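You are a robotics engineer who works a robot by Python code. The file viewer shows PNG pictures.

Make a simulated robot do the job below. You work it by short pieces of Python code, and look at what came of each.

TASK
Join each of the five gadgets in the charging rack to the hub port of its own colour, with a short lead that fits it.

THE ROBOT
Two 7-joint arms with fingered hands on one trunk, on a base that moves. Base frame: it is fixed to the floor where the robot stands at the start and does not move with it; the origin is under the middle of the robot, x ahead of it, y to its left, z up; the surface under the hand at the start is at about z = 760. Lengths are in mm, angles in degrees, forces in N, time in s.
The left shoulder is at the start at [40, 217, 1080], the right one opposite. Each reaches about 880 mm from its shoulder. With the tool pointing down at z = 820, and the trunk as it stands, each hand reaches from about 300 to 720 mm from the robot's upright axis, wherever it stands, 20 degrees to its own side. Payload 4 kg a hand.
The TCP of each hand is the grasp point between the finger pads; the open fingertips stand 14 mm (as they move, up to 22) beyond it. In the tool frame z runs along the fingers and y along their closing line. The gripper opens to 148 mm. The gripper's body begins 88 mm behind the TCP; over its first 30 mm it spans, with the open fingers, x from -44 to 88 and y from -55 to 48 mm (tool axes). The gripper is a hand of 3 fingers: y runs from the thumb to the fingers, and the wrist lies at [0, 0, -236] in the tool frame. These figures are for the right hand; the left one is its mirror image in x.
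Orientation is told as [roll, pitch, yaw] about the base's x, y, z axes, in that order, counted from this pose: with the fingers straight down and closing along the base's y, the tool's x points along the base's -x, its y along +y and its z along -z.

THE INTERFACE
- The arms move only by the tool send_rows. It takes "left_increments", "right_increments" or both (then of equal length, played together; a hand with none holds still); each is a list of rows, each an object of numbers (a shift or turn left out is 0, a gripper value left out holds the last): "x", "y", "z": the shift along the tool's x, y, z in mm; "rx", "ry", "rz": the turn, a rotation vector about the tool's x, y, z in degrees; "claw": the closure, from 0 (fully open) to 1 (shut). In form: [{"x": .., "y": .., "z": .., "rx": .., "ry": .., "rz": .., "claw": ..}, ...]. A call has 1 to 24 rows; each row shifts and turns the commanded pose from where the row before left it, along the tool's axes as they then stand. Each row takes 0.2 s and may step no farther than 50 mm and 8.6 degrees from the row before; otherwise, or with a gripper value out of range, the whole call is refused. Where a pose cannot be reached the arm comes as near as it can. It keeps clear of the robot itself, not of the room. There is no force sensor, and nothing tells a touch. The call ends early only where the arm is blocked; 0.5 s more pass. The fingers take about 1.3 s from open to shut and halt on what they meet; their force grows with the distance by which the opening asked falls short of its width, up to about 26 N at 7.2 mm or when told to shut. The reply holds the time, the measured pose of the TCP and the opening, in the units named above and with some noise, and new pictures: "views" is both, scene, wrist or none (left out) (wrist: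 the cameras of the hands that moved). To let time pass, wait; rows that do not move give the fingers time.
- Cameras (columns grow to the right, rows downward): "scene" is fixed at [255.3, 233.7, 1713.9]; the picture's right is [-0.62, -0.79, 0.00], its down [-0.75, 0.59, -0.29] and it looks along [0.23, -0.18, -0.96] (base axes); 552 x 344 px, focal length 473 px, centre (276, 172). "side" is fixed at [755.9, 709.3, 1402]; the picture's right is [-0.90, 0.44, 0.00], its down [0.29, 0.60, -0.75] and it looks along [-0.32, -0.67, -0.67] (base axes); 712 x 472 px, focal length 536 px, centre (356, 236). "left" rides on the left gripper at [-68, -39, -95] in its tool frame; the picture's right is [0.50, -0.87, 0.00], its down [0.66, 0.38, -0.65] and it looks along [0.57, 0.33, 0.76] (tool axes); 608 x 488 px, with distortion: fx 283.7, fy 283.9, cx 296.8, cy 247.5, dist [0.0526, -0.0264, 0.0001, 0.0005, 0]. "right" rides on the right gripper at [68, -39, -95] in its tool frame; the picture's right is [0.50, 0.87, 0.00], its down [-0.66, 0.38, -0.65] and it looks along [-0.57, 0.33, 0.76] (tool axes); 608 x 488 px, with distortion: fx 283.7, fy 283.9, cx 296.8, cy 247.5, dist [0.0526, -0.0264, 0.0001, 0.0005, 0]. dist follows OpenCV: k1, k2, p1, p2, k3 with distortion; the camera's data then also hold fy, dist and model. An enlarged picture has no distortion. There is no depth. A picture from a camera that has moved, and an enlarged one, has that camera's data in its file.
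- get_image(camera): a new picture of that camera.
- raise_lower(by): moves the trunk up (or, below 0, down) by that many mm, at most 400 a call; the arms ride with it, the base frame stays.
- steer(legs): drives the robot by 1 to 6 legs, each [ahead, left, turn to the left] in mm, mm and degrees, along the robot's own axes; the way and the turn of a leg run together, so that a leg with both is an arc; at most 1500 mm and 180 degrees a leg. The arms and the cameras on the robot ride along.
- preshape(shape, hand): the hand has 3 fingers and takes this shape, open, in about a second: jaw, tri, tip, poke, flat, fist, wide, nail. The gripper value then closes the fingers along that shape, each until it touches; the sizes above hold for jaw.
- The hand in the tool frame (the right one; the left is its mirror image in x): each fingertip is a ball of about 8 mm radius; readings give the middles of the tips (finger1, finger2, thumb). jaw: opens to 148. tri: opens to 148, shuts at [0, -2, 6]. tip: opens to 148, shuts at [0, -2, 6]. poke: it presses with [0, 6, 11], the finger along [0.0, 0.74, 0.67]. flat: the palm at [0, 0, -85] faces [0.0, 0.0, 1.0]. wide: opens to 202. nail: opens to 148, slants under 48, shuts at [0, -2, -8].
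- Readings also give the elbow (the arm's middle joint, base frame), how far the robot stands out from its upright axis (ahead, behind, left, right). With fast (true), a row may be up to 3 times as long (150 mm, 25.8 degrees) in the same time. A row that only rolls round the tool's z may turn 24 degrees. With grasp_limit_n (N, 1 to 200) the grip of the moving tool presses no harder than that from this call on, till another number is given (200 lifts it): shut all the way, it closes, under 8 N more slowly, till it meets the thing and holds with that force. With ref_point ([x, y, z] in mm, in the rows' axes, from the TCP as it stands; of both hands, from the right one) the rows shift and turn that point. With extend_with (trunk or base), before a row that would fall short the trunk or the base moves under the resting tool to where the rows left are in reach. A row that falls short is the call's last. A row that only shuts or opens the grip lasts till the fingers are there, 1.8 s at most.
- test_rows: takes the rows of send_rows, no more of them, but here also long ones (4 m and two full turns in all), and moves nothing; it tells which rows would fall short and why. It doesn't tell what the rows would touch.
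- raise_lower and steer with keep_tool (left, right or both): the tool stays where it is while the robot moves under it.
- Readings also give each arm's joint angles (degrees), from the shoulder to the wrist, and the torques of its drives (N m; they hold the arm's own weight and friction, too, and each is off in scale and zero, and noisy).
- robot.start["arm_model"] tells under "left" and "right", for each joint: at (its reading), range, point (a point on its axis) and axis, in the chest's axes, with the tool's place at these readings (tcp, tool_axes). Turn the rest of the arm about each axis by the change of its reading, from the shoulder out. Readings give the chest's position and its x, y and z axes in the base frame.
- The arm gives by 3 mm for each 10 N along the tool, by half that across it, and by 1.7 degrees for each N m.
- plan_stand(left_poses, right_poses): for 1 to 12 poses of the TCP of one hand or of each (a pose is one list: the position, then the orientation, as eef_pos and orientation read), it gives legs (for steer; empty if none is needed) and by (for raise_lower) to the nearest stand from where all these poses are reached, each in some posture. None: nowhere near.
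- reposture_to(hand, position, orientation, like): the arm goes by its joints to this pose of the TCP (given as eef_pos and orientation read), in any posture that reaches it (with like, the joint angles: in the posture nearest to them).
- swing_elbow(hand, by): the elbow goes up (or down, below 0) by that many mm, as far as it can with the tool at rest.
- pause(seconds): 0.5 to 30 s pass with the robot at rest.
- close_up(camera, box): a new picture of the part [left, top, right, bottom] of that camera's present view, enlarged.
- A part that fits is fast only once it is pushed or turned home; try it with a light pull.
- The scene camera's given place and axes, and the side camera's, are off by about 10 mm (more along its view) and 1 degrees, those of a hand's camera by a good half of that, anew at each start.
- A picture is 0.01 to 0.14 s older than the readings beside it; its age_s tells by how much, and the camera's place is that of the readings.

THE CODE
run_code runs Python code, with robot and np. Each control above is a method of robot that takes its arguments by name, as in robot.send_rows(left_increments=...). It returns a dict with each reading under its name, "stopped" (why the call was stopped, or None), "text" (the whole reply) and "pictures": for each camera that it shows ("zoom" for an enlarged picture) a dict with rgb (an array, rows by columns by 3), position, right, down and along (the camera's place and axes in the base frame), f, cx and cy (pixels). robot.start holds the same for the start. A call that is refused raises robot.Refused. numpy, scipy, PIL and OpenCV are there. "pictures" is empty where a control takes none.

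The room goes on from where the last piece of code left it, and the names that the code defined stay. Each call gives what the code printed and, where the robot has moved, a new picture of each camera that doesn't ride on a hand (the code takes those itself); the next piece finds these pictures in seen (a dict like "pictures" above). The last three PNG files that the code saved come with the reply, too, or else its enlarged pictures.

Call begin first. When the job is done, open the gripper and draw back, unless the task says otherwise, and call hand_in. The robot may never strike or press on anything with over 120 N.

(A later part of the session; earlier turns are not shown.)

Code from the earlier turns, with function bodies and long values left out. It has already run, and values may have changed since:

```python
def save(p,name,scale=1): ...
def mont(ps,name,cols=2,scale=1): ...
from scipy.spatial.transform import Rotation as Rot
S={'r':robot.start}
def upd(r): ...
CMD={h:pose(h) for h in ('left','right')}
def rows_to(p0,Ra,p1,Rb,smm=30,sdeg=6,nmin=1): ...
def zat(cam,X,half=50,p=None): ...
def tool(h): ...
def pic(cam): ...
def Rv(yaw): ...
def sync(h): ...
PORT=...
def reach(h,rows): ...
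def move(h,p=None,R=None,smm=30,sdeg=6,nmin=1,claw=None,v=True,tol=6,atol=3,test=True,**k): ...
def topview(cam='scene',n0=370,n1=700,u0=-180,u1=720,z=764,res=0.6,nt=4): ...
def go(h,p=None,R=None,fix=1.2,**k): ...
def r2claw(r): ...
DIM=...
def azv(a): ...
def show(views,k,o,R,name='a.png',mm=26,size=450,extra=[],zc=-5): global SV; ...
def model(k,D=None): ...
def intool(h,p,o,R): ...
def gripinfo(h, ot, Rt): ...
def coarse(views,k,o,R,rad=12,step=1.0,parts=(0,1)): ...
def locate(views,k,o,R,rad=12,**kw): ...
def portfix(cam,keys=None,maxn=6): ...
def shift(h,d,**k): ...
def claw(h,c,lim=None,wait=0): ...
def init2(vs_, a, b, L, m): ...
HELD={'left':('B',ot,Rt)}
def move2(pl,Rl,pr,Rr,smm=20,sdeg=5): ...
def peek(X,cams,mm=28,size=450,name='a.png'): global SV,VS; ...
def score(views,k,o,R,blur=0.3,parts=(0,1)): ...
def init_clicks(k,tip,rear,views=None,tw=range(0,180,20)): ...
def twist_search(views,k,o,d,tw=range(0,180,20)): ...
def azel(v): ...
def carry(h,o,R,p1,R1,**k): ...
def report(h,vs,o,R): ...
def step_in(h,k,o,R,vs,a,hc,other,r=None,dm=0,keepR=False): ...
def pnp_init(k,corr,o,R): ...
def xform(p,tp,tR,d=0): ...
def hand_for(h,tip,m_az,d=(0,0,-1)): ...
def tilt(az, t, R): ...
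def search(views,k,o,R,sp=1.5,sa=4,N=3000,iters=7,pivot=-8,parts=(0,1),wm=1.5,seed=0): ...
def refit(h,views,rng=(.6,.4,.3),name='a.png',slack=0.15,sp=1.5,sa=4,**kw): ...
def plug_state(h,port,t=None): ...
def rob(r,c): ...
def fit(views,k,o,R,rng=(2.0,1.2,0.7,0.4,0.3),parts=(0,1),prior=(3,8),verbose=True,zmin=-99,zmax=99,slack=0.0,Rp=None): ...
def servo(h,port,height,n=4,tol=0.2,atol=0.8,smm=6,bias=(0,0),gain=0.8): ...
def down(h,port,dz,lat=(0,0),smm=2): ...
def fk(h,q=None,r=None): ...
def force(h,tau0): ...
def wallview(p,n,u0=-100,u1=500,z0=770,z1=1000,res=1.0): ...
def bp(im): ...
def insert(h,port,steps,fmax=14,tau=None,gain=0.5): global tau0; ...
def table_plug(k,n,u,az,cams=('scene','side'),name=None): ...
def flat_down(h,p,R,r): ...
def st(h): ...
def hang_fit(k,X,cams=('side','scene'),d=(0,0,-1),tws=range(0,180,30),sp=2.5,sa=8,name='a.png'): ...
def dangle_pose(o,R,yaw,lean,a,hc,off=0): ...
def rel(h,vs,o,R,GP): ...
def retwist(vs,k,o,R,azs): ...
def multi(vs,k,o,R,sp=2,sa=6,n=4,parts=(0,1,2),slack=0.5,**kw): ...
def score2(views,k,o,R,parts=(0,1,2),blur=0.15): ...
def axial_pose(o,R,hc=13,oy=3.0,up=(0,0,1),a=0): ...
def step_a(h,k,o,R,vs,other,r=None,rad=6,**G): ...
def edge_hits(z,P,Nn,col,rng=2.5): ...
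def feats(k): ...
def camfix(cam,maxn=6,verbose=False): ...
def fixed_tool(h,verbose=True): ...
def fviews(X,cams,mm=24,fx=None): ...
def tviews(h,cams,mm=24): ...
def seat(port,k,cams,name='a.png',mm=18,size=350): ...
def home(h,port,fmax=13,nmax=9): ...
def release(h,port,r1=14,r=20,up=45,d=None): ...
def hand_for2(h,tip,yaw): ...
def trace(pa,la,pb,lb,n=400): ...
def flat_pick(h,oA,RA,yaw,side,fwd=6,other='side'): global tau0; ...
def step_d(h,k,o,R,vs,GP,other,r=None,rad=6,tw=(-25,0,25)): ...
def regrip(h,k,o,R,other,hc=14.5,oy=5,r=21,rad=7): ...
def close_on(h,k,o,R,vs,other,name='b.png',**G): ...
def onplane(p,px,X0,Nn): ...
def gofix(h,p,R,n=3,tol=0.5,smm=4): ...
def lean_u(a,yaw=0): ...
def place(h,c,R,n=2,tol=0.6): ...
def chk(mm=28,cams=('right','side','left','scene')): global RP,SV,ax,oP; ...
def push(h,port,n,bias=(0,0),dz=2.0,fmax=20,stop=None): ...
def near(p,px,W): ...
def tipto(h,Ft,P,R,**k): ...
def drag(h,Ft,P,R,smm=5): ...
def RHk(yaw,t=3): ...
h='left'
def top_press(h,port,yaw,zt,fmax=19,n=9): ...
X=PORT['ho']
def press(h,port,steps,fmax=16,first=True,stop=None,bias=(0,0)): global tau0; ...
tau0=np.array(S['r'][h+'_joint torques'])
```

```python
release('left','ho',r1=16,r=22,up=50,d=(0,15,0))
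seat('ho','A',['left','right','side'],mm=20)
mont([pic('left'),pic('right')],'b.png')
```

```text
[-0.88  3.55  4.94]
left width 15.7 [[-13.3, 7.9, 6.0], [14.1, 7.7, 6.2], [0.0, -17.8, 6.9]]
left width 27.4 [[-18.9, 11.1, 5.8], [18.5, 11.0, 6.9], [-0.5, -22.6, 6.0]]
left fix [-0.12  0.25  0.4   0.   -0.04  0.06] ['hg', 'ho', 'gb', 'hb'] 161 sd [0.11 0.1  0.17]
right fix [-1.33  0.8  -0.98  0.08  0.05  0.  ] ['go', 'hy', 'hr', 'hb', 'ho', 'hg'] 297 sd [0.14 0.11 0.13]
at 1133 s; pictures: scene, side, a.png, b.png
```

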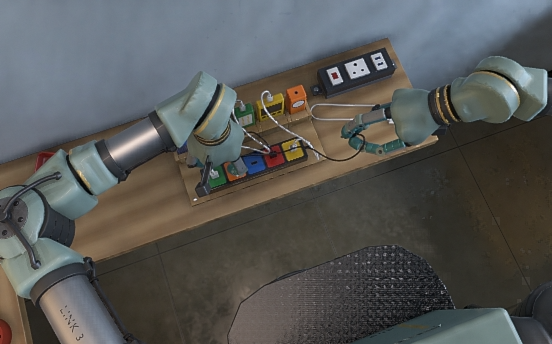

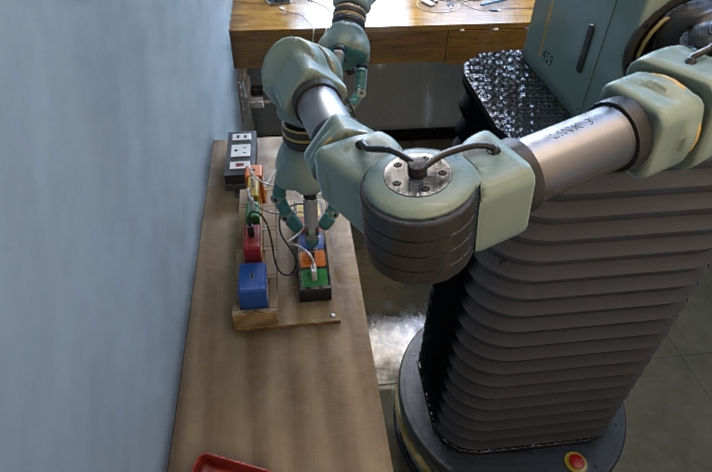

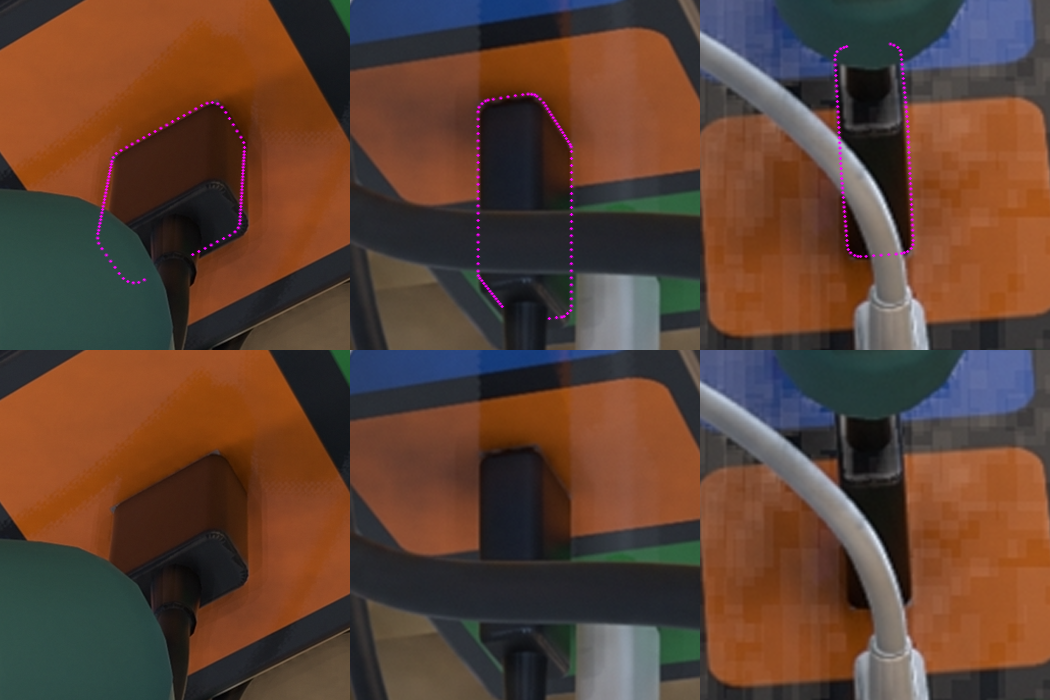

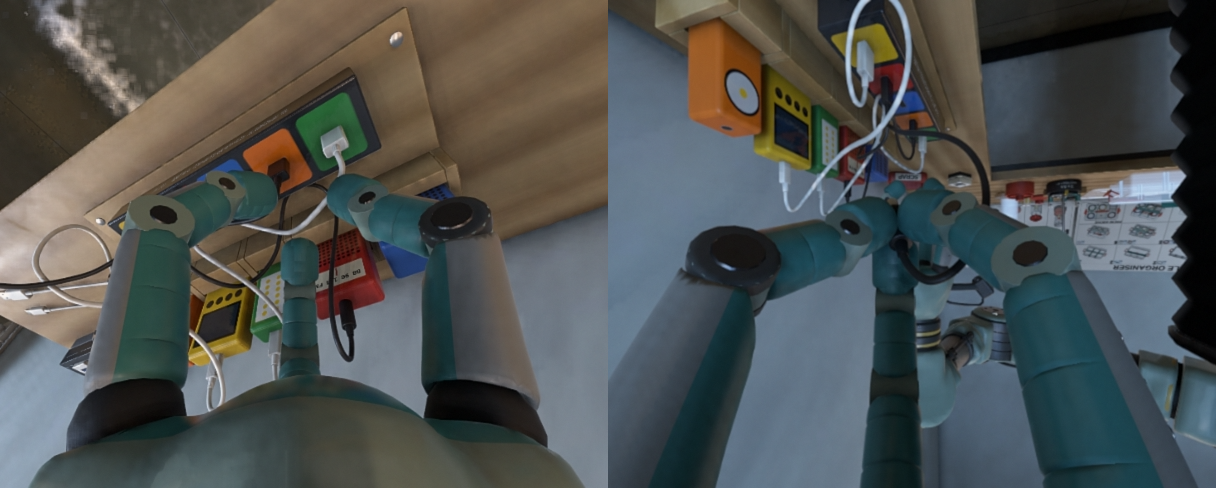

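```python
go('left',(455,320,960),Rv(178),smm=15)
claw('left',r2claw(45))
go('left',(425,345,958),tilt(-50,38,Rv(160)))
go('right',(470,105,1010),tilt(80,25,Rv(20)),smm=15)
go('right',(560,150,1030),tilt(85,12,Rv(5)),smm=12)
mont([pic('left'),zat('scene',(500,220,900),half=120)],'b.png')
```

```text
left at [454.99 319.55 959.33] err [-0.01 -0.45 -0.67] [-0.31  0.09  0.11] j [90.5, 28.1, -83.6, 108.5, -127.3, 117.9, 129.0]
left width 73.6 [[-38.5, 22.1, 5.9], [38.9, 22.2, 6.9], [0.4, -45.6, 5.8]]
left at [425.75 343.46 956.91] err [ 0.75 -1.54 -1.09] [-0.09  0.15  0.3 ] j [69.5, 54.1, -68.0, 140.1, -139.1, 83.5, 131.0]
right at [ 469.98  104.99 1009.4 ] err [-0.02 -0.01 -0.6 ] [-0.02  0.01  0.24] j [95.2, 46.6, -85.1, 112.6, -102.4, 85.9, 110.6]
right at [ 559.76  149.1  1029.58] err [-0.24 -0.9  -0.42] [-0.15 -0.39  0.34] j [102.9, 25.2, -93.0, 82.5, -104.5, 100.1, 111.0]
at 1148 s; pictures: scene, side, b.png
```

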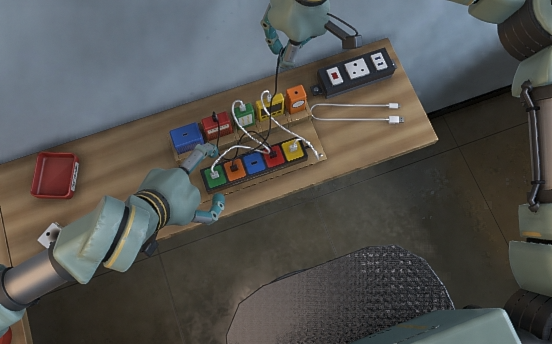

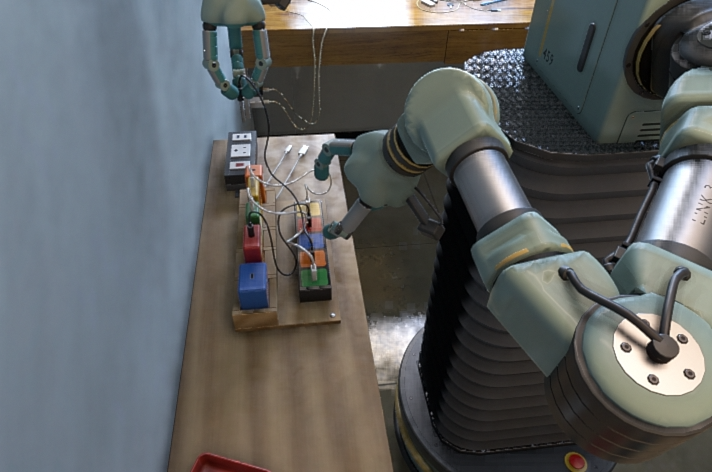

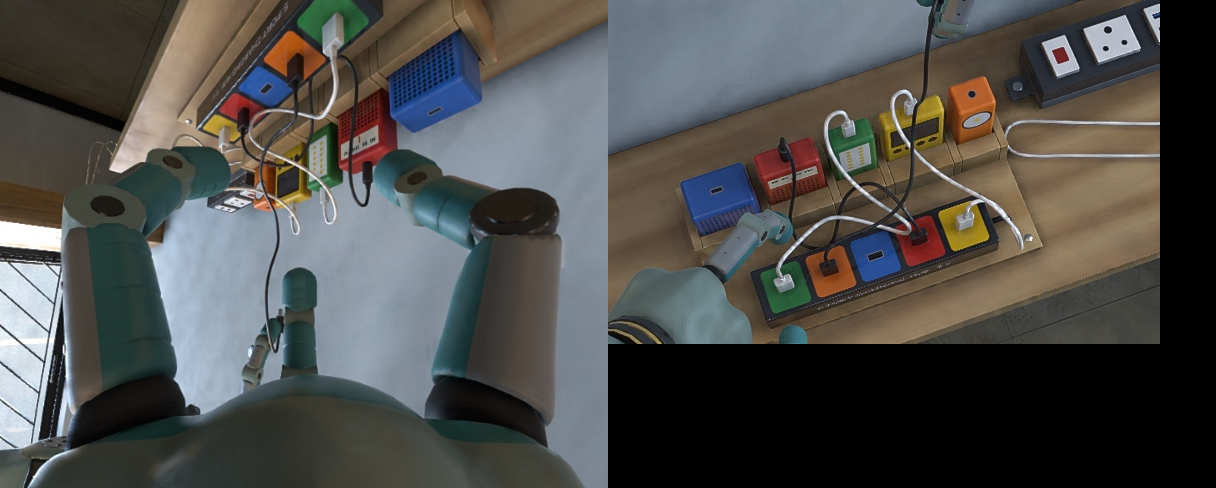

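```python
h='right'
k,ot,Rt=HELD[h]
def hand_round(h,tip,yaw):
    k,ot,Rt=HELD[h]; R0_=Rv(yaw); a=R0_@Rt[:,2]; v=np.cross(a,[0,0,-1.]); s=np.linalg.norm(v)
    R=Rot.from_rotvec(v/s*np.arcsin(s)).as_matrix()@R0_
    return np.array(tip,float)-R@(ot+Rt[:,2]*DIM[k]['ml']),R
p,R=hand_round(h,PORT['go']+[0,0,32],0); print(p)
go(h,p+[0,0,40],R,smm=12); go(h,p,R,smm=10)
TV=tviews(h,['right','side','left'],mm=28)
ot,Rt=multi(TV,k,ot,Rt,sp=1.5,sa=7,n=3,slack=0.2); print(ot,Rt[:,2]); HELD[h]=(k,ot,Rt)
show(TV,k,ot,Rt,mm=22,size=480,zc=-6)
mont([pic('left'),pic('right')],'b.png')
```

```text
[558.   117.54 921.4 ]
right at [558.26 116.96 960.28] err [ 0.26 -0.58 -1.12] [0.13 0.16 0.06] j [94.6, 30.8, -92.5, 85.1, -105.3, 93.8, 115.1]
right at [557.62 117.47 921.81] err [-0.37 -0.06  0.41] [-0.18 -0.24  0.12] j [90.6, 30.9, -93.0, 85.9, -107.5, 89.9, 117.0]
right fix [-0.32  0.75 -0.34  0.11  0.05 -0.04] ['go', 'hr', 'hb', 'ho', 'gb'] 241 sd [0.11 0.05 0.15]
left fix [-0.54 -0.03  0.   -0.02 -0.02 -0.01] ['hg', 'gb', 'ho', 'hb', 'hr', 'hy'] 427 sd [0.16 0.12 0.14]
[3.32, 3.32, 3.31]
[-0.61 -1.35 20.48] [-0.   -0.18  0.98]
at 1153 s; pictures: scene, side, a.png, b.png
```

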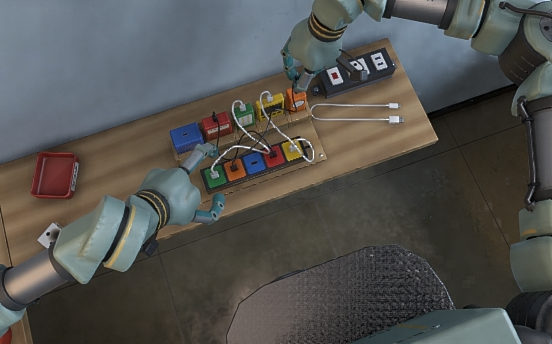

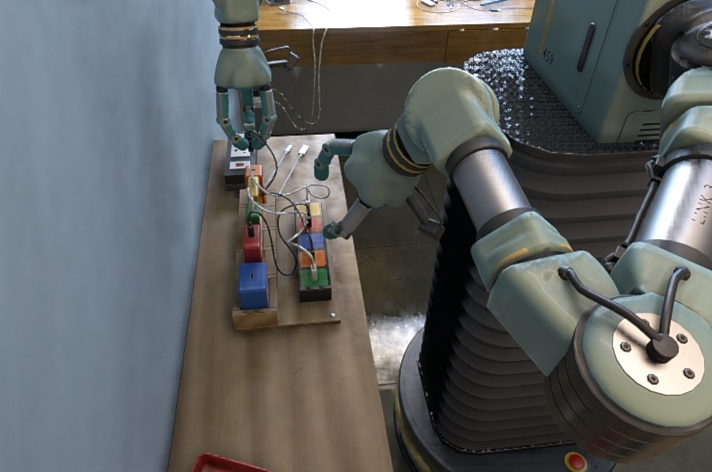

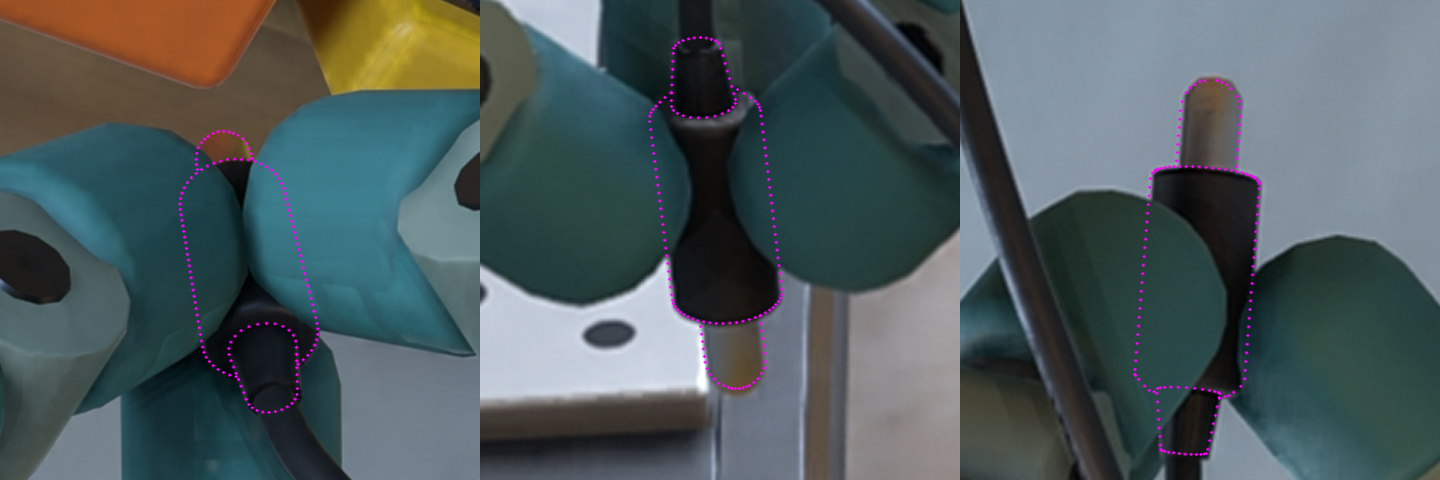

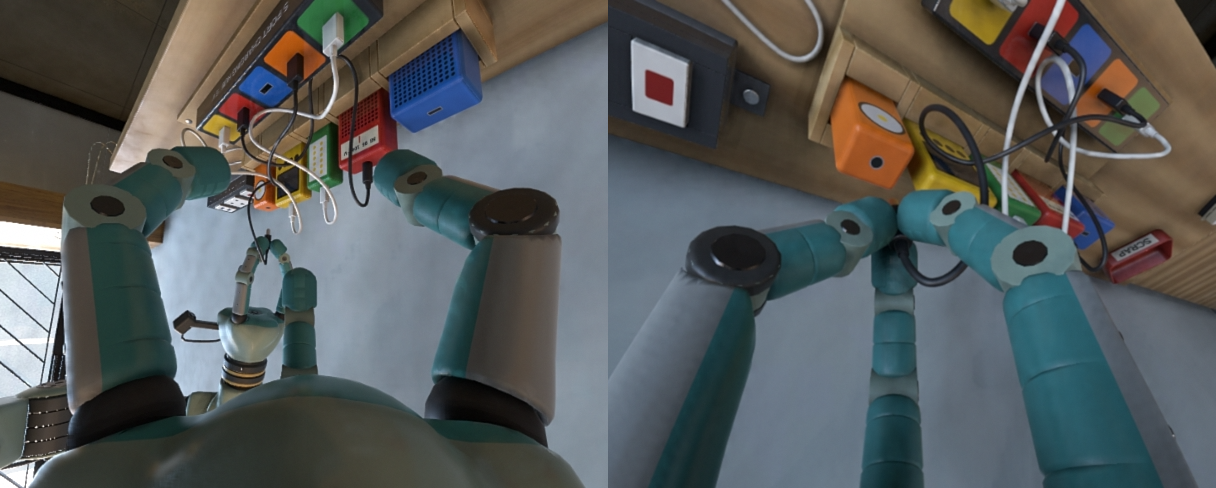

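```python
servo(h,'go',8,n=2)
TV=tviews(h,['right','side','left'],mm=26); refit(h,TV,sp=0,prior=(0.4,1.5),parts=(0,1,2),name=None)
k,ot,Rt=HELD[h]; show(TV,k,ot,Rt,mm=22,size=480,zc=0)
```

```text
tip-port [-0.12  2.66 31.54] ang [ 4.18 -0.11  0.  ]
 tip-port [0.41 1.35 8.2 ] ang [0.12 0.04 0.  ]
 tip-port [0.33 1.15 8.11] ang [0.1  0.02 0.  ]
right fix [-0.56  0.25 -0.69  0.14  0.05  0.03] ['go', 'hy', 'hr', 'hb', 'ho', 'gb'] 268 sd [0.1  0.05 0.12]
left fix [-0.56 -0.03  0.05 -0.02 -0.02  0.  ] ['hg', 'gb', 'ho', 'hb', 'hr', 'hy'] 426 sd [0.16 0.12 0.14]
fit n [59, 94, 84] inl [0.69, 0.61, 0.57] sd [0.09 0.13 0.1  0.34 0.2  0.1 ] moved [ 0.09  0.26 -0.08] [-0.52 -0.22 -0.04] ('off', [[-0.0, 0.0, 0.1], [0.0, -0.0, -0.0]])
right held [-0.52 -1.09 20.4 ] axis [-0.01 -0.17  0.99] m [179.8  -0.4] tip [-0.58 -2.61 29.26]
at 1154 s; pictures: scene, side, a.png
```

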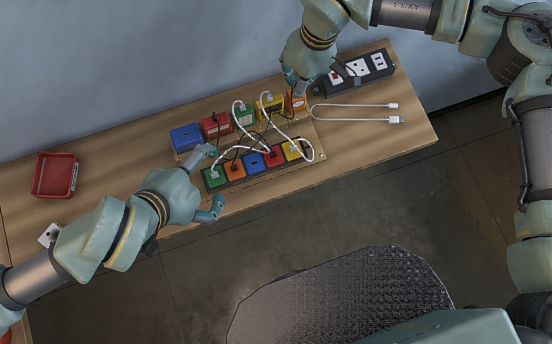

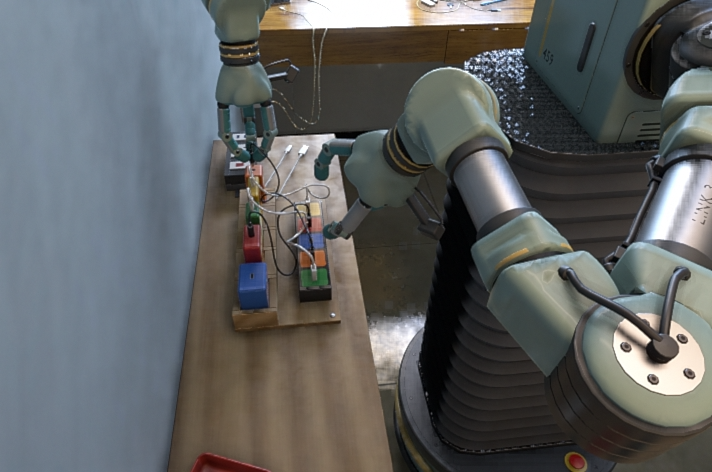

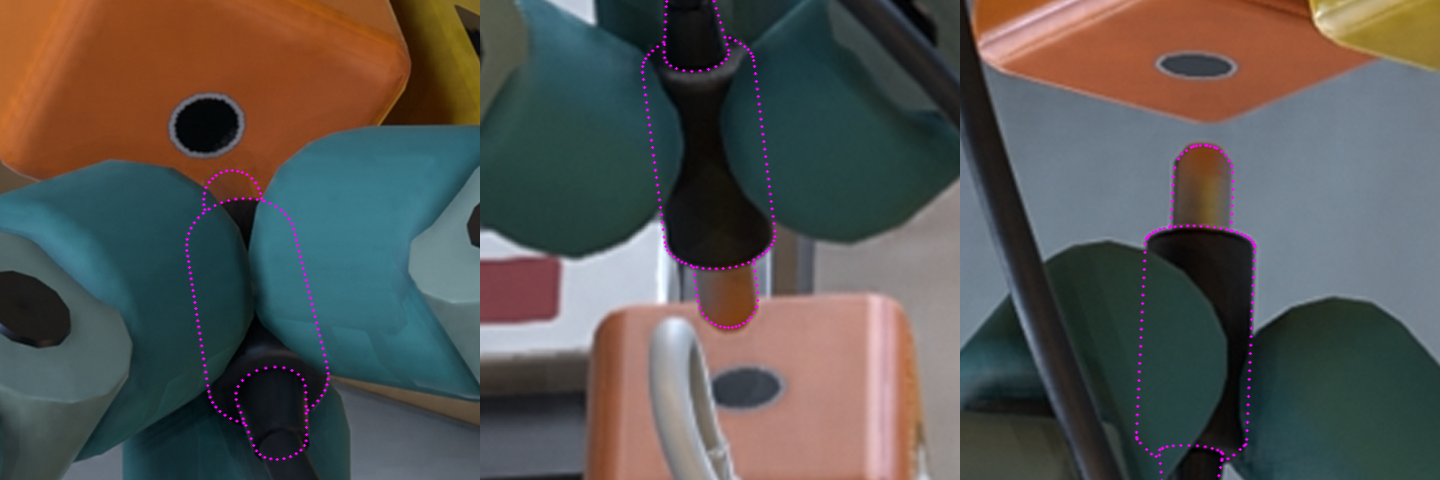

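```python
servo(h,'go',2.2,n=4,tol=0.3)
e=insert(h,'go',[2,2,2,2,2,2],fmax=7)
seat('go','B',['right','side','left'],mm=18)
```

```text
tip-port [0.27 1.48 8.24] ang [ 0.61 -0.2   0.  ]
 tip-port [ 0.44 -1.38  1.41] ang [ 0.61 -0.15  0.  ]
 tip-port [ 0.1  -0.53  0.52] ang [ 0.6  -0.01  0.  ]
 tip-port [-0.2  -0.42  2.25] ang [ 0.61 -0.12  0.  ]
 tip-port [-0.21 -0.44  2.45] ang [ 0.61 -0.11  0.  ]
down 2 tip-port [0.2  0.43 1.22] ang [ 0.6  -0.04  0.  ] 4.8
   F [-0. -0. -0.]
down 2 tip-port [ 0.14  0.42 -0.36] ang [ 0.59 -0.07  0.  ] 4.8
   F [-0.04  0.68  0.02]
down 2 tip-port [ 0.06  0.37 -2.03] ang [ 0.65 -0.11  0.  ] 5.3
   F [0.09 0.23 2.38]
down 2 tip-port [ 0.06 -0.21 -3.05] ang [ 0.66 -0.04  0.  ] 5.4
   F [0.57 1.64 2.49]
down 2 tip-port [ 0.14 -0.15 -4.51] ang [ 0.69 -0.11  0.  ] 5.5
   F [0.15 0.58 4.82]
down 2 tip-port [ 0.21 -0.14 -4.67] ang [ 0.7  -0.13  0.  ] 5.5
   F [-0.16  0.47  5.23]
right fix [-0.66 -0.43 -0.32  0.07  0.09  0.01] ['go', 'hy', 'hr', 'hb', 'ho', 'gb'] 242 sd [0.08 0.05 0.11]
left fix [-0.58 -0.08  0.07 -0.01 -0.02 -0.  ] ['hg', 'gb', 'ho', 'hb', 'hr', 'hy'] 424 sd [0.16 0.12 0.14]
at 1160 s; pictures: scene, side, a.png
```

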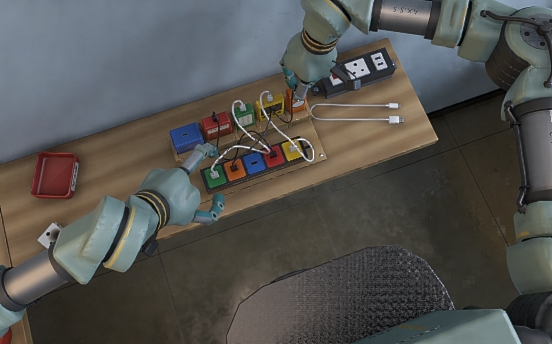

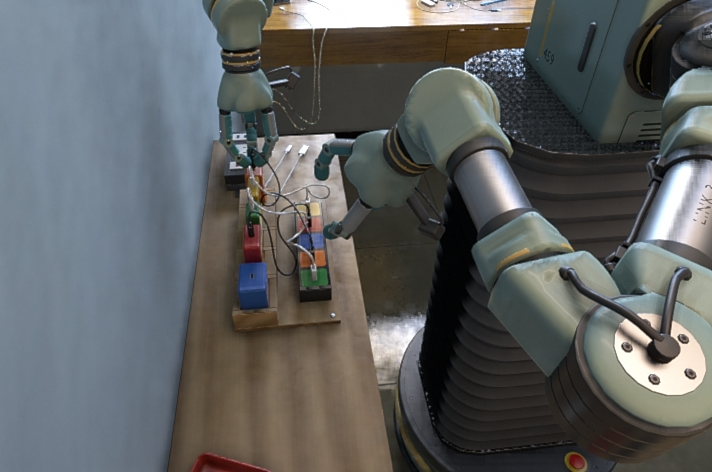

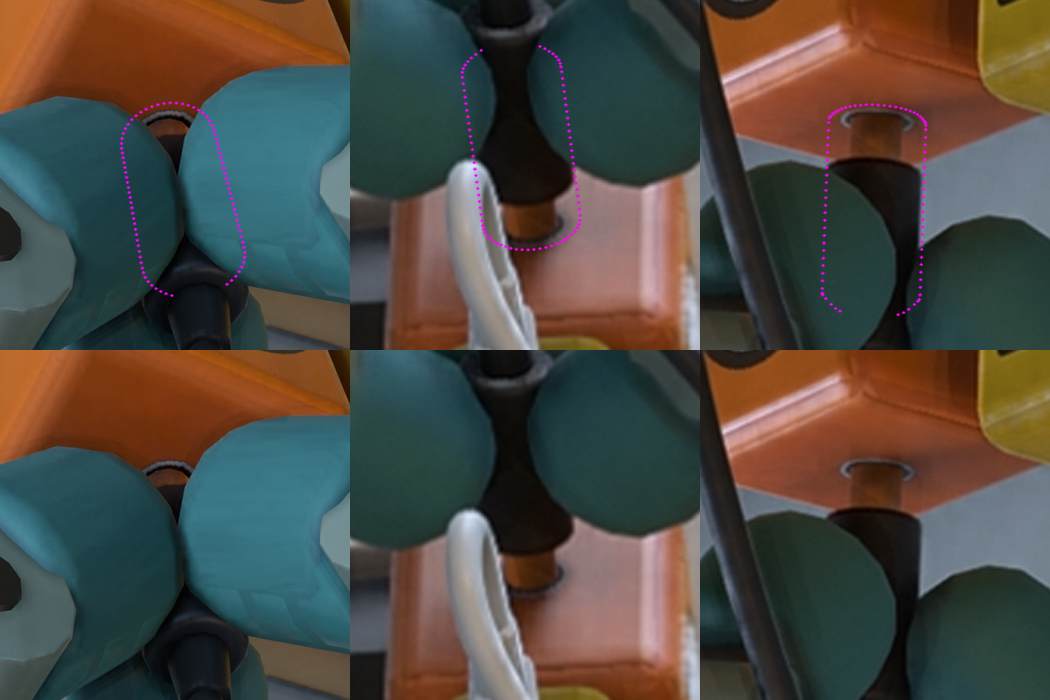

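```python
claw(h,1,25,wait=2)
e=push(h,'go',6,fmax=12,stop=-8.5)
seat('go','B',['right','side','left'],mm=18)
```

```text
right width 5.4 [[8.8, 4.3, 6.4], [-9.8, 4.3, 6.0], [0.2, -6.8, 4.7]]
down 2.0 tip-port [ 0.32 -0.19 -5.73] ang [ 0.69 -0.15  0.  ] 5.4
   F [-0.36  0.15  6.6 ] [[8.8, 4.3, 6.4], [-9.8, 4.3, 6.0], [0.2, -6.8, 4.7]]
down 2.0 tip-port [ 0.12  0.11 -6.76] ang [ 0.71 -0.26  0.  ] 5.4
   F [0.02 0.26 8.57] [[8.8, 4.3, 6.4], [-9.8, 4.3, 6.0], [0.2, -6.8, 4.7]]
down 2.0 tip-port [  0.45  -0.26 -10.04] ang [ 0.54 -0.15  0.  ] 5.4
   F [-0.36 -0.11  7.17] [[8.8, 4.3, 6.4], [-9.8, 4.3, 6.0], [0.2, -6.8, 4.7]]
right fix [ 0.4   0.68  1.06 -0.09  0.11  0.04] ['hy', 'hr', 'hb', 'ho', 'gb'] 227 sd [0.09 0.06 0.24]
left fix [-0.54 -0.02  0.12 -0.01 -0.02 -0.01] ['hg', 'gb', 'ho', 'hb', 'hr', 'hy'] 420 sd [0.16 0.12 0.14]
at 1163 s; pictures: scene, side, a.png
```

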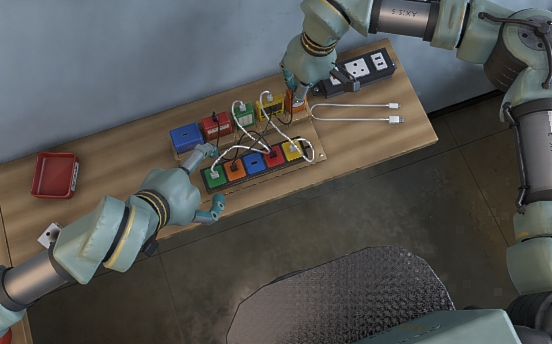

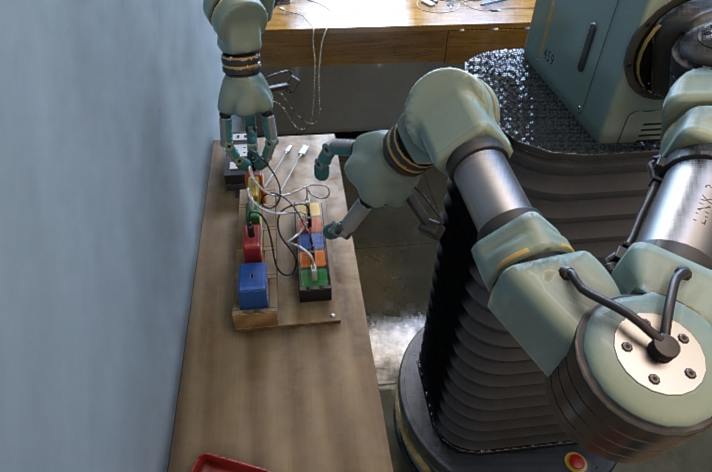

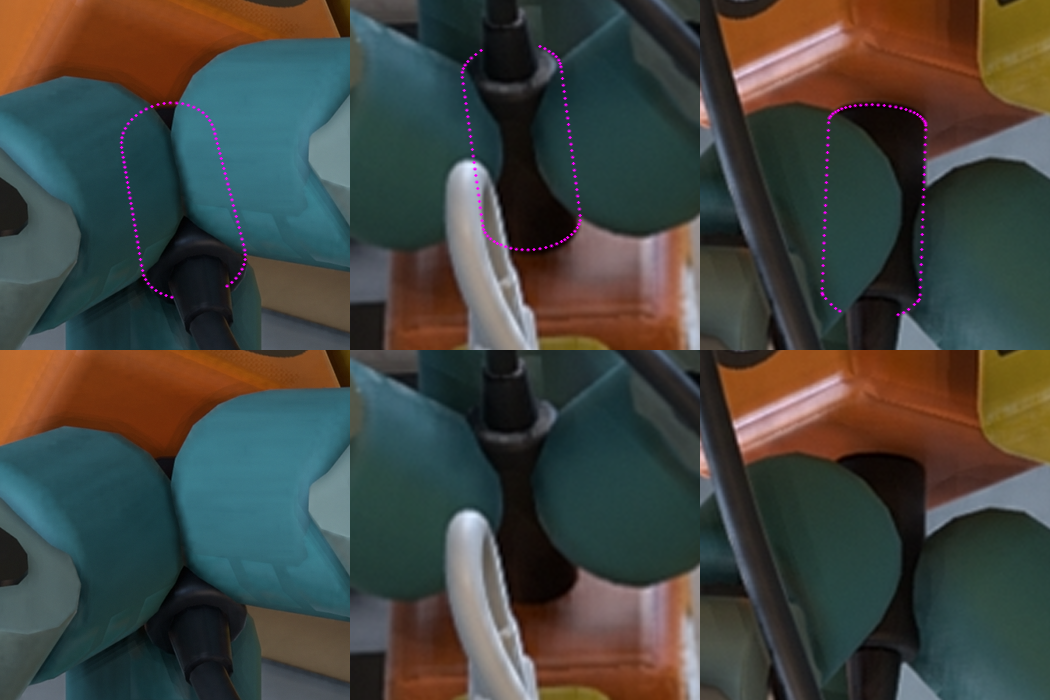

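```python
push(h,'go',1,fmax=12)
release('right','go',r1=15,r=21,up=45,d=(0,-15,0))
seat('go','B',['right','side','left'],mm=18)
go('right',(520,40,990),Rv(10),smm=15)
go('right',(440,-170,1000),Rv(10))
go('left',(430,480,1000),Rv(160))
save(topview('scene',n0=380,n1=700,u0=-180,u1=450,res=0.45,nt=3),'b.png')
```

```text
down 2.0 tip-port [  0.21  -0.16 -10.2 ] ang [ 0.55 -0.26  0.  ] 5.4
   F [0.31 0.02 8.11] [[8.8, 4.3, 6.4], [-9.8, 4.3, 6.0], [0.2, -6.8, 4.7]]
[1.69 0.97 4.02]
right width 15.4 [[12.7, 7.4, 5.7], [-13.1, 7.7, 5.8], [0.0, -14.2, 4.8]]
right width 26.3 [[17.3, 9.9, 6.1], [-18.2, 11.1, 5.6], [-0.4, -21.6, 6.5]]
right fix [-0.92  0.77  1.28  0.    0.04  0.09] ['hy', 'hr', 'hb', 'ho'] 240 sd [0.16 0.12 0.3 ]
left fix [-0.56 -0.06  0.06 -0.01 -0.02 -0.  ] ['hg', 'gb', 'ho', 'hb', 'hr', 'hy'] 427 sd [0.16 0.12 0.14]
right at [520.1   39.63 989.55] err [ 0.1  -0.37 -0.45] [-0.37  0.12  0.14] j [105.8, 35.8, -102.9, 95.6, -110.1, 103.3, 105.6]
right at [ 440.04 -169.31  999.91] err [ 0.04  0.69 -0.09] [ 0.13 -0.09  0.09] j [115.5, 66.8, -110.2, 105.9, -115.4, 110.1, 81.7]
left at [ 428.56  479.82 1000.6 ] err [-1.44 -0.18  0.6 ] [ 0.06 -0.06  0.3 ] j [97.0, 52.8, -84.7, 117.1, -122.9, 120.8, 94.0]
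at 1178 s; pictures: scene, side, a.png, b.png
```

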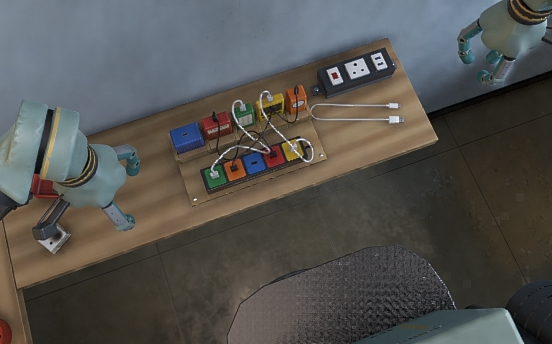

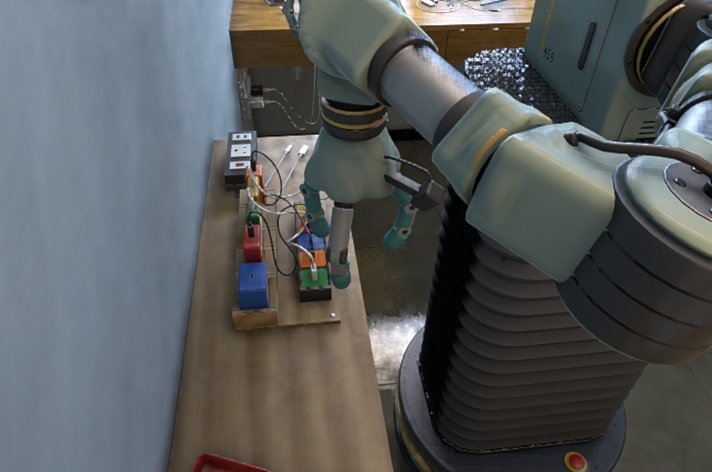

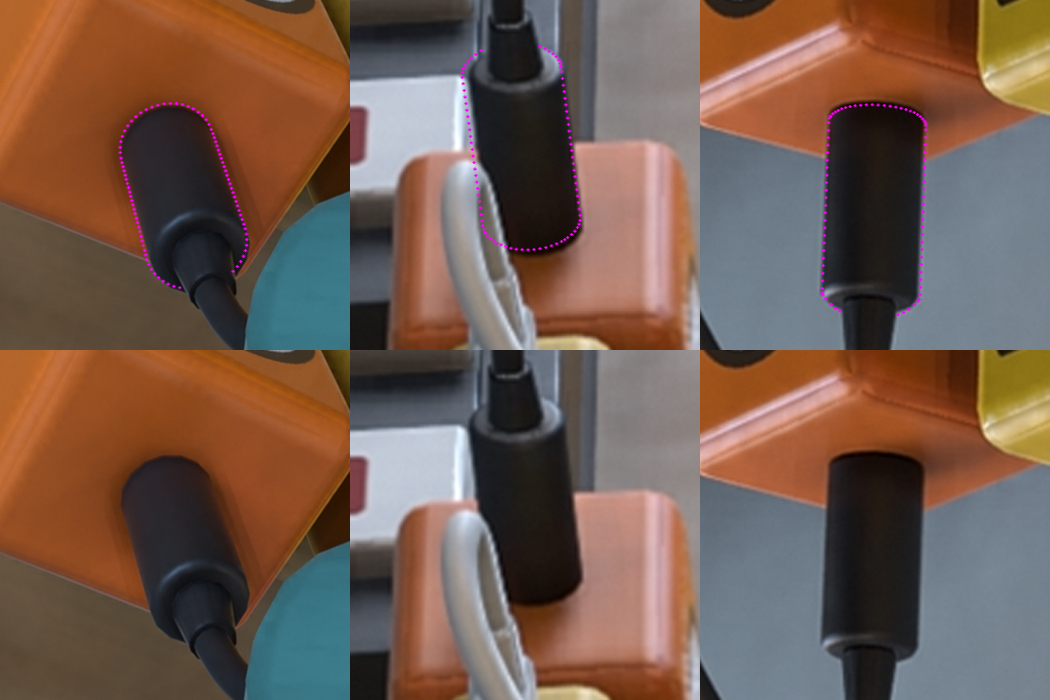

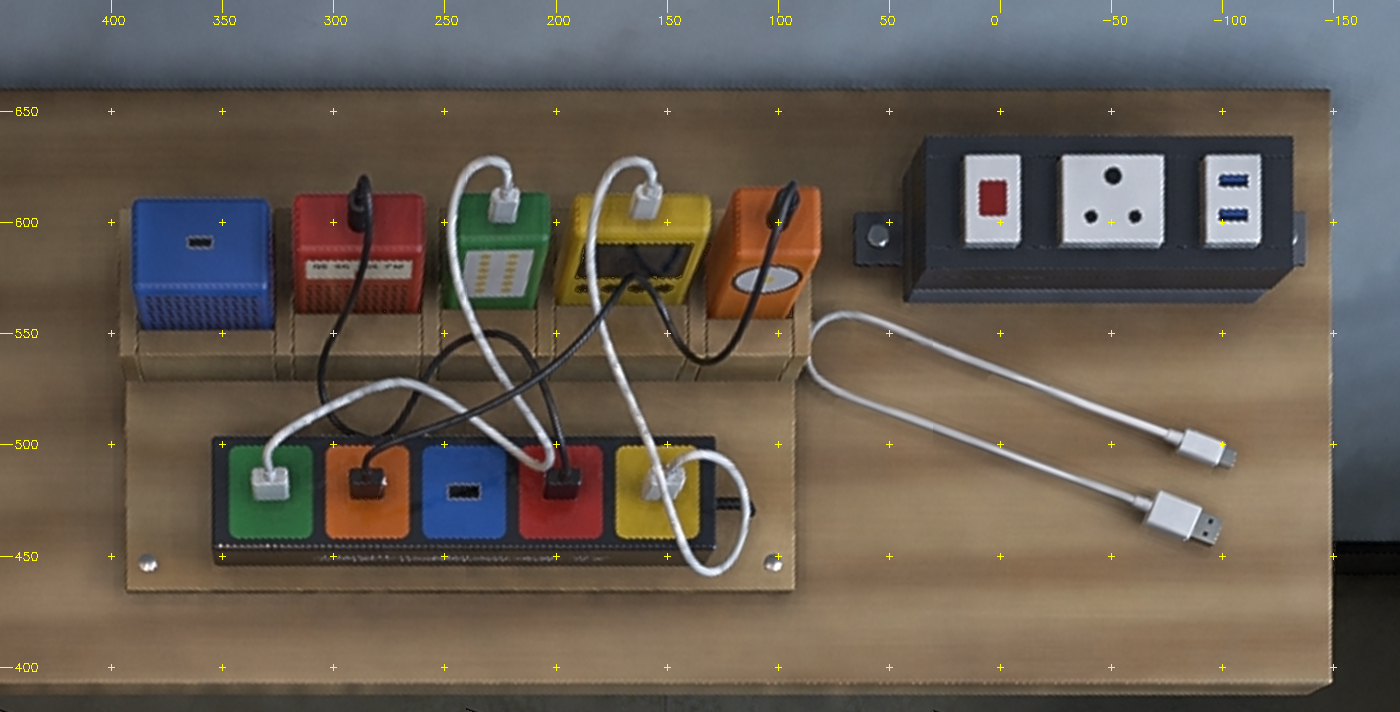

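```python
h='right'
oA,RA=table_plug('A',468.5,-78,-111,name='a.png'); oC,RC=table_plug('C',498,-92,-111,name='b.png')
az=azel(RA[:,2])[0]
go(h,(450,-110,950),Rv(130),v=True)
sync(h)
for yw in (az+360,az+240):
    print(yw,reach(h,rows_to(*CMD[h],np.array([466,-83,900.]),Rv(yw),1e4,1e3,10)+rows_to(np.array([466,-83,900.]),Rv(yw),np.array([466,-83,774.]),Rv(yw),1e4,1e3,4)))
```

```text
search [-1.08 -0.25 -0.05  0.51 -0.97  1.04] 6.7
fit n [165, 137] inl [0.66, 0.74] sd [0.29 0.4  0.94 0.61 1.09 0.34] moved [ 0.21  0.23 -0.1 ] [-0.16  2.63 -0.43] ('off', [[-0.1, -0.0, 0.0]])
A body centre [467.83 -77.37 763.62] d [-112.4    0.6] m [ 2.6 88.5]
search [ 0.3  -0.77 -1.27 -0.17 -1.23 -6.34] 6.7
fit n [95, 76] inl [0.74, 0.61] sd [0.33 0.44 0.97 1.23 1.9  0.72] moved [0.13 0.28 0.13] [1.7  6.32 0.17] ('off', [[-0.1, -0.0, 0.0]])
C body centre [498.85 -90.64 762.63] d [-112.    1.] m [-17.4  77.1]
right at [ 449.47 -111.41  949.6 ] err [-0.53 -1.41 -0.4 ] [-0.14  0.21  0.13] j [114.8, 58.8, -119.4, 109.9, -109.0, 94.0, -21.4]
247.6 (True, 'every row is in reach')
127.6 (True, 'every row is in reach')
at 1184 s; pictures: scene, side, a.png, b.png
```

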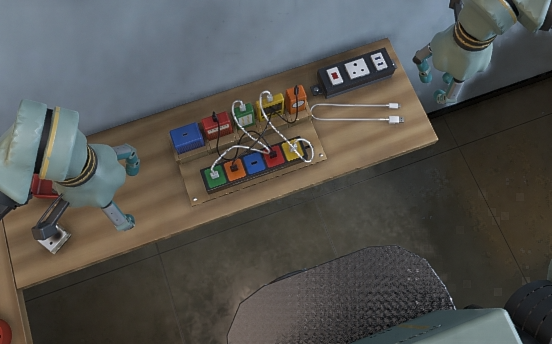

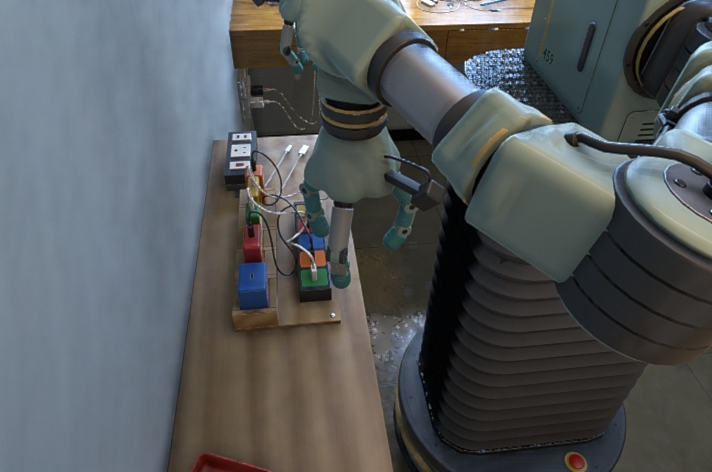

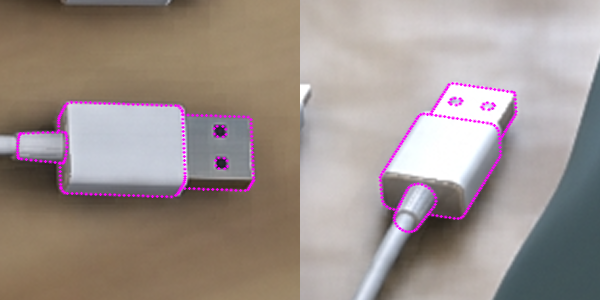

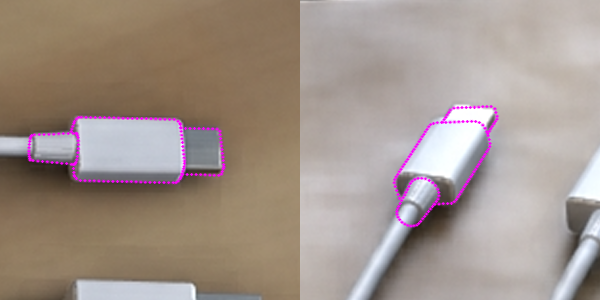

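```python
go(h,(462,-85,900),Rv(az+360),fix=5)
flat_pick('right',oA,RA,az+360,+1,other='scene')
```

```text
right at [463.64 -84.1  899.4 ] err [ 1.64  0.9  -0.6 ] [-0.1  -0.31 -0.11] j [111.3, 53.0, -125.3, 108.9, -107.2, 81.5, -129.8]
right width 28.0 [[18.3, 10.8, 5.7], [-19.1, 10.9, 5.9], [0.3, -22.0, 6.2]]
right at [467.71 -84.48 787.82] err [-0.15 -0.61  0.82] [-0.19 -0.35 -0.1 ] j [95.6, 49.8, -125.3, 102.6, -113.0, 69.0, -123.7]
fit n [163] inl [0.79] sd [0.05 0.31 0.46 0.74 1.15 0.34] moved [ 0.01 -0.16  1.12] [ 0.28 -1.29  0.55] 
tcp rel: along 6.5 lat 2.6 up 23.0
[467.01 -83.05 780.69] [-0. -0. -0.]
[468.67 -81.65 777.17] [-0.31 -0.24  1.67]
[468.52 -81.76 776.73] [-0.11  0.21  1.86]
[467.91 -81.83 775.16] [-0.93 -0.95  4.79]
right width 19.1 [[16.9, 9.3, 6.6], [-9.8, 5.9, 6.1], [0.5, -19.8, 5.4]]
right 12.9 [[9.3, 5.3, 2.8], [-4.8, 4.5, 5.0], [-0.6, -13.4, 4.9]]
at 1199 s; pictures: scene, side, a.png
```

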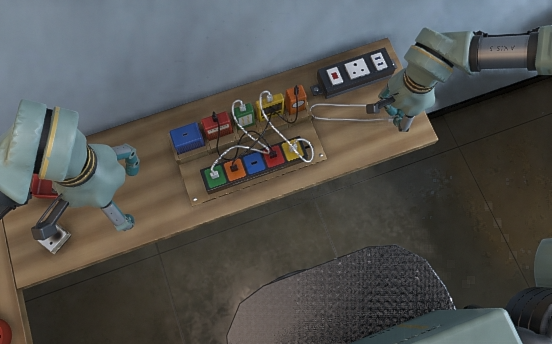

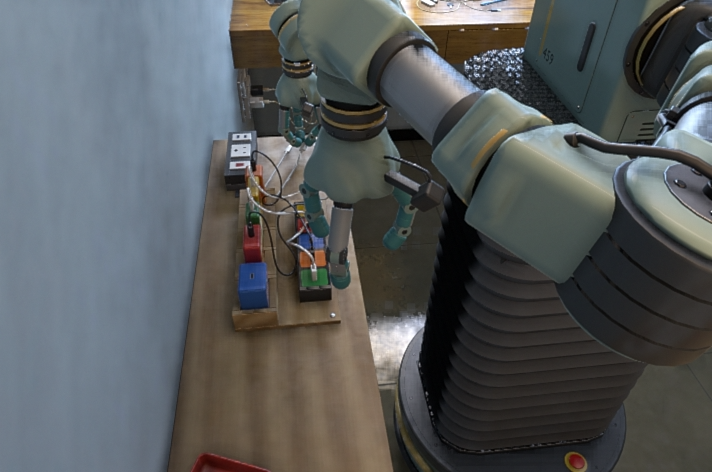

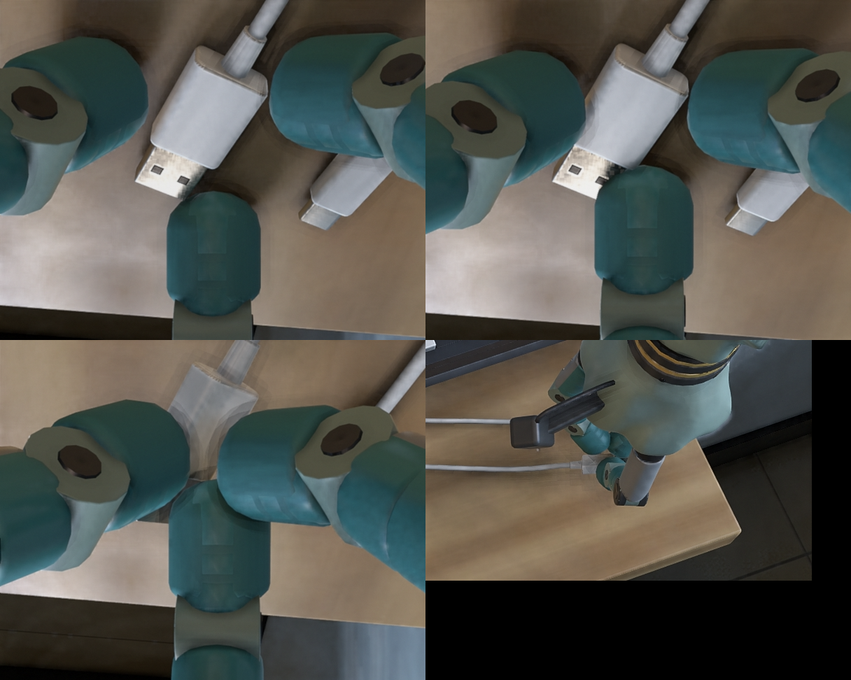

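```python
upd(robot.pause(seconds=1)); st(h); print(tool(h)[0])
peek(tool(h)[0]+[0,5,-10],['right','scene','side'],mm=40,size=500)
```

```text
right 12.9 [[9.3, 5.3, 2.8], [-4.8, 4.5, 5.0], [-0.6, -13.4, 4.9]]
[468.73 -79.44 795.74]
at 1200 s; pictures: scene, side, a.png
```

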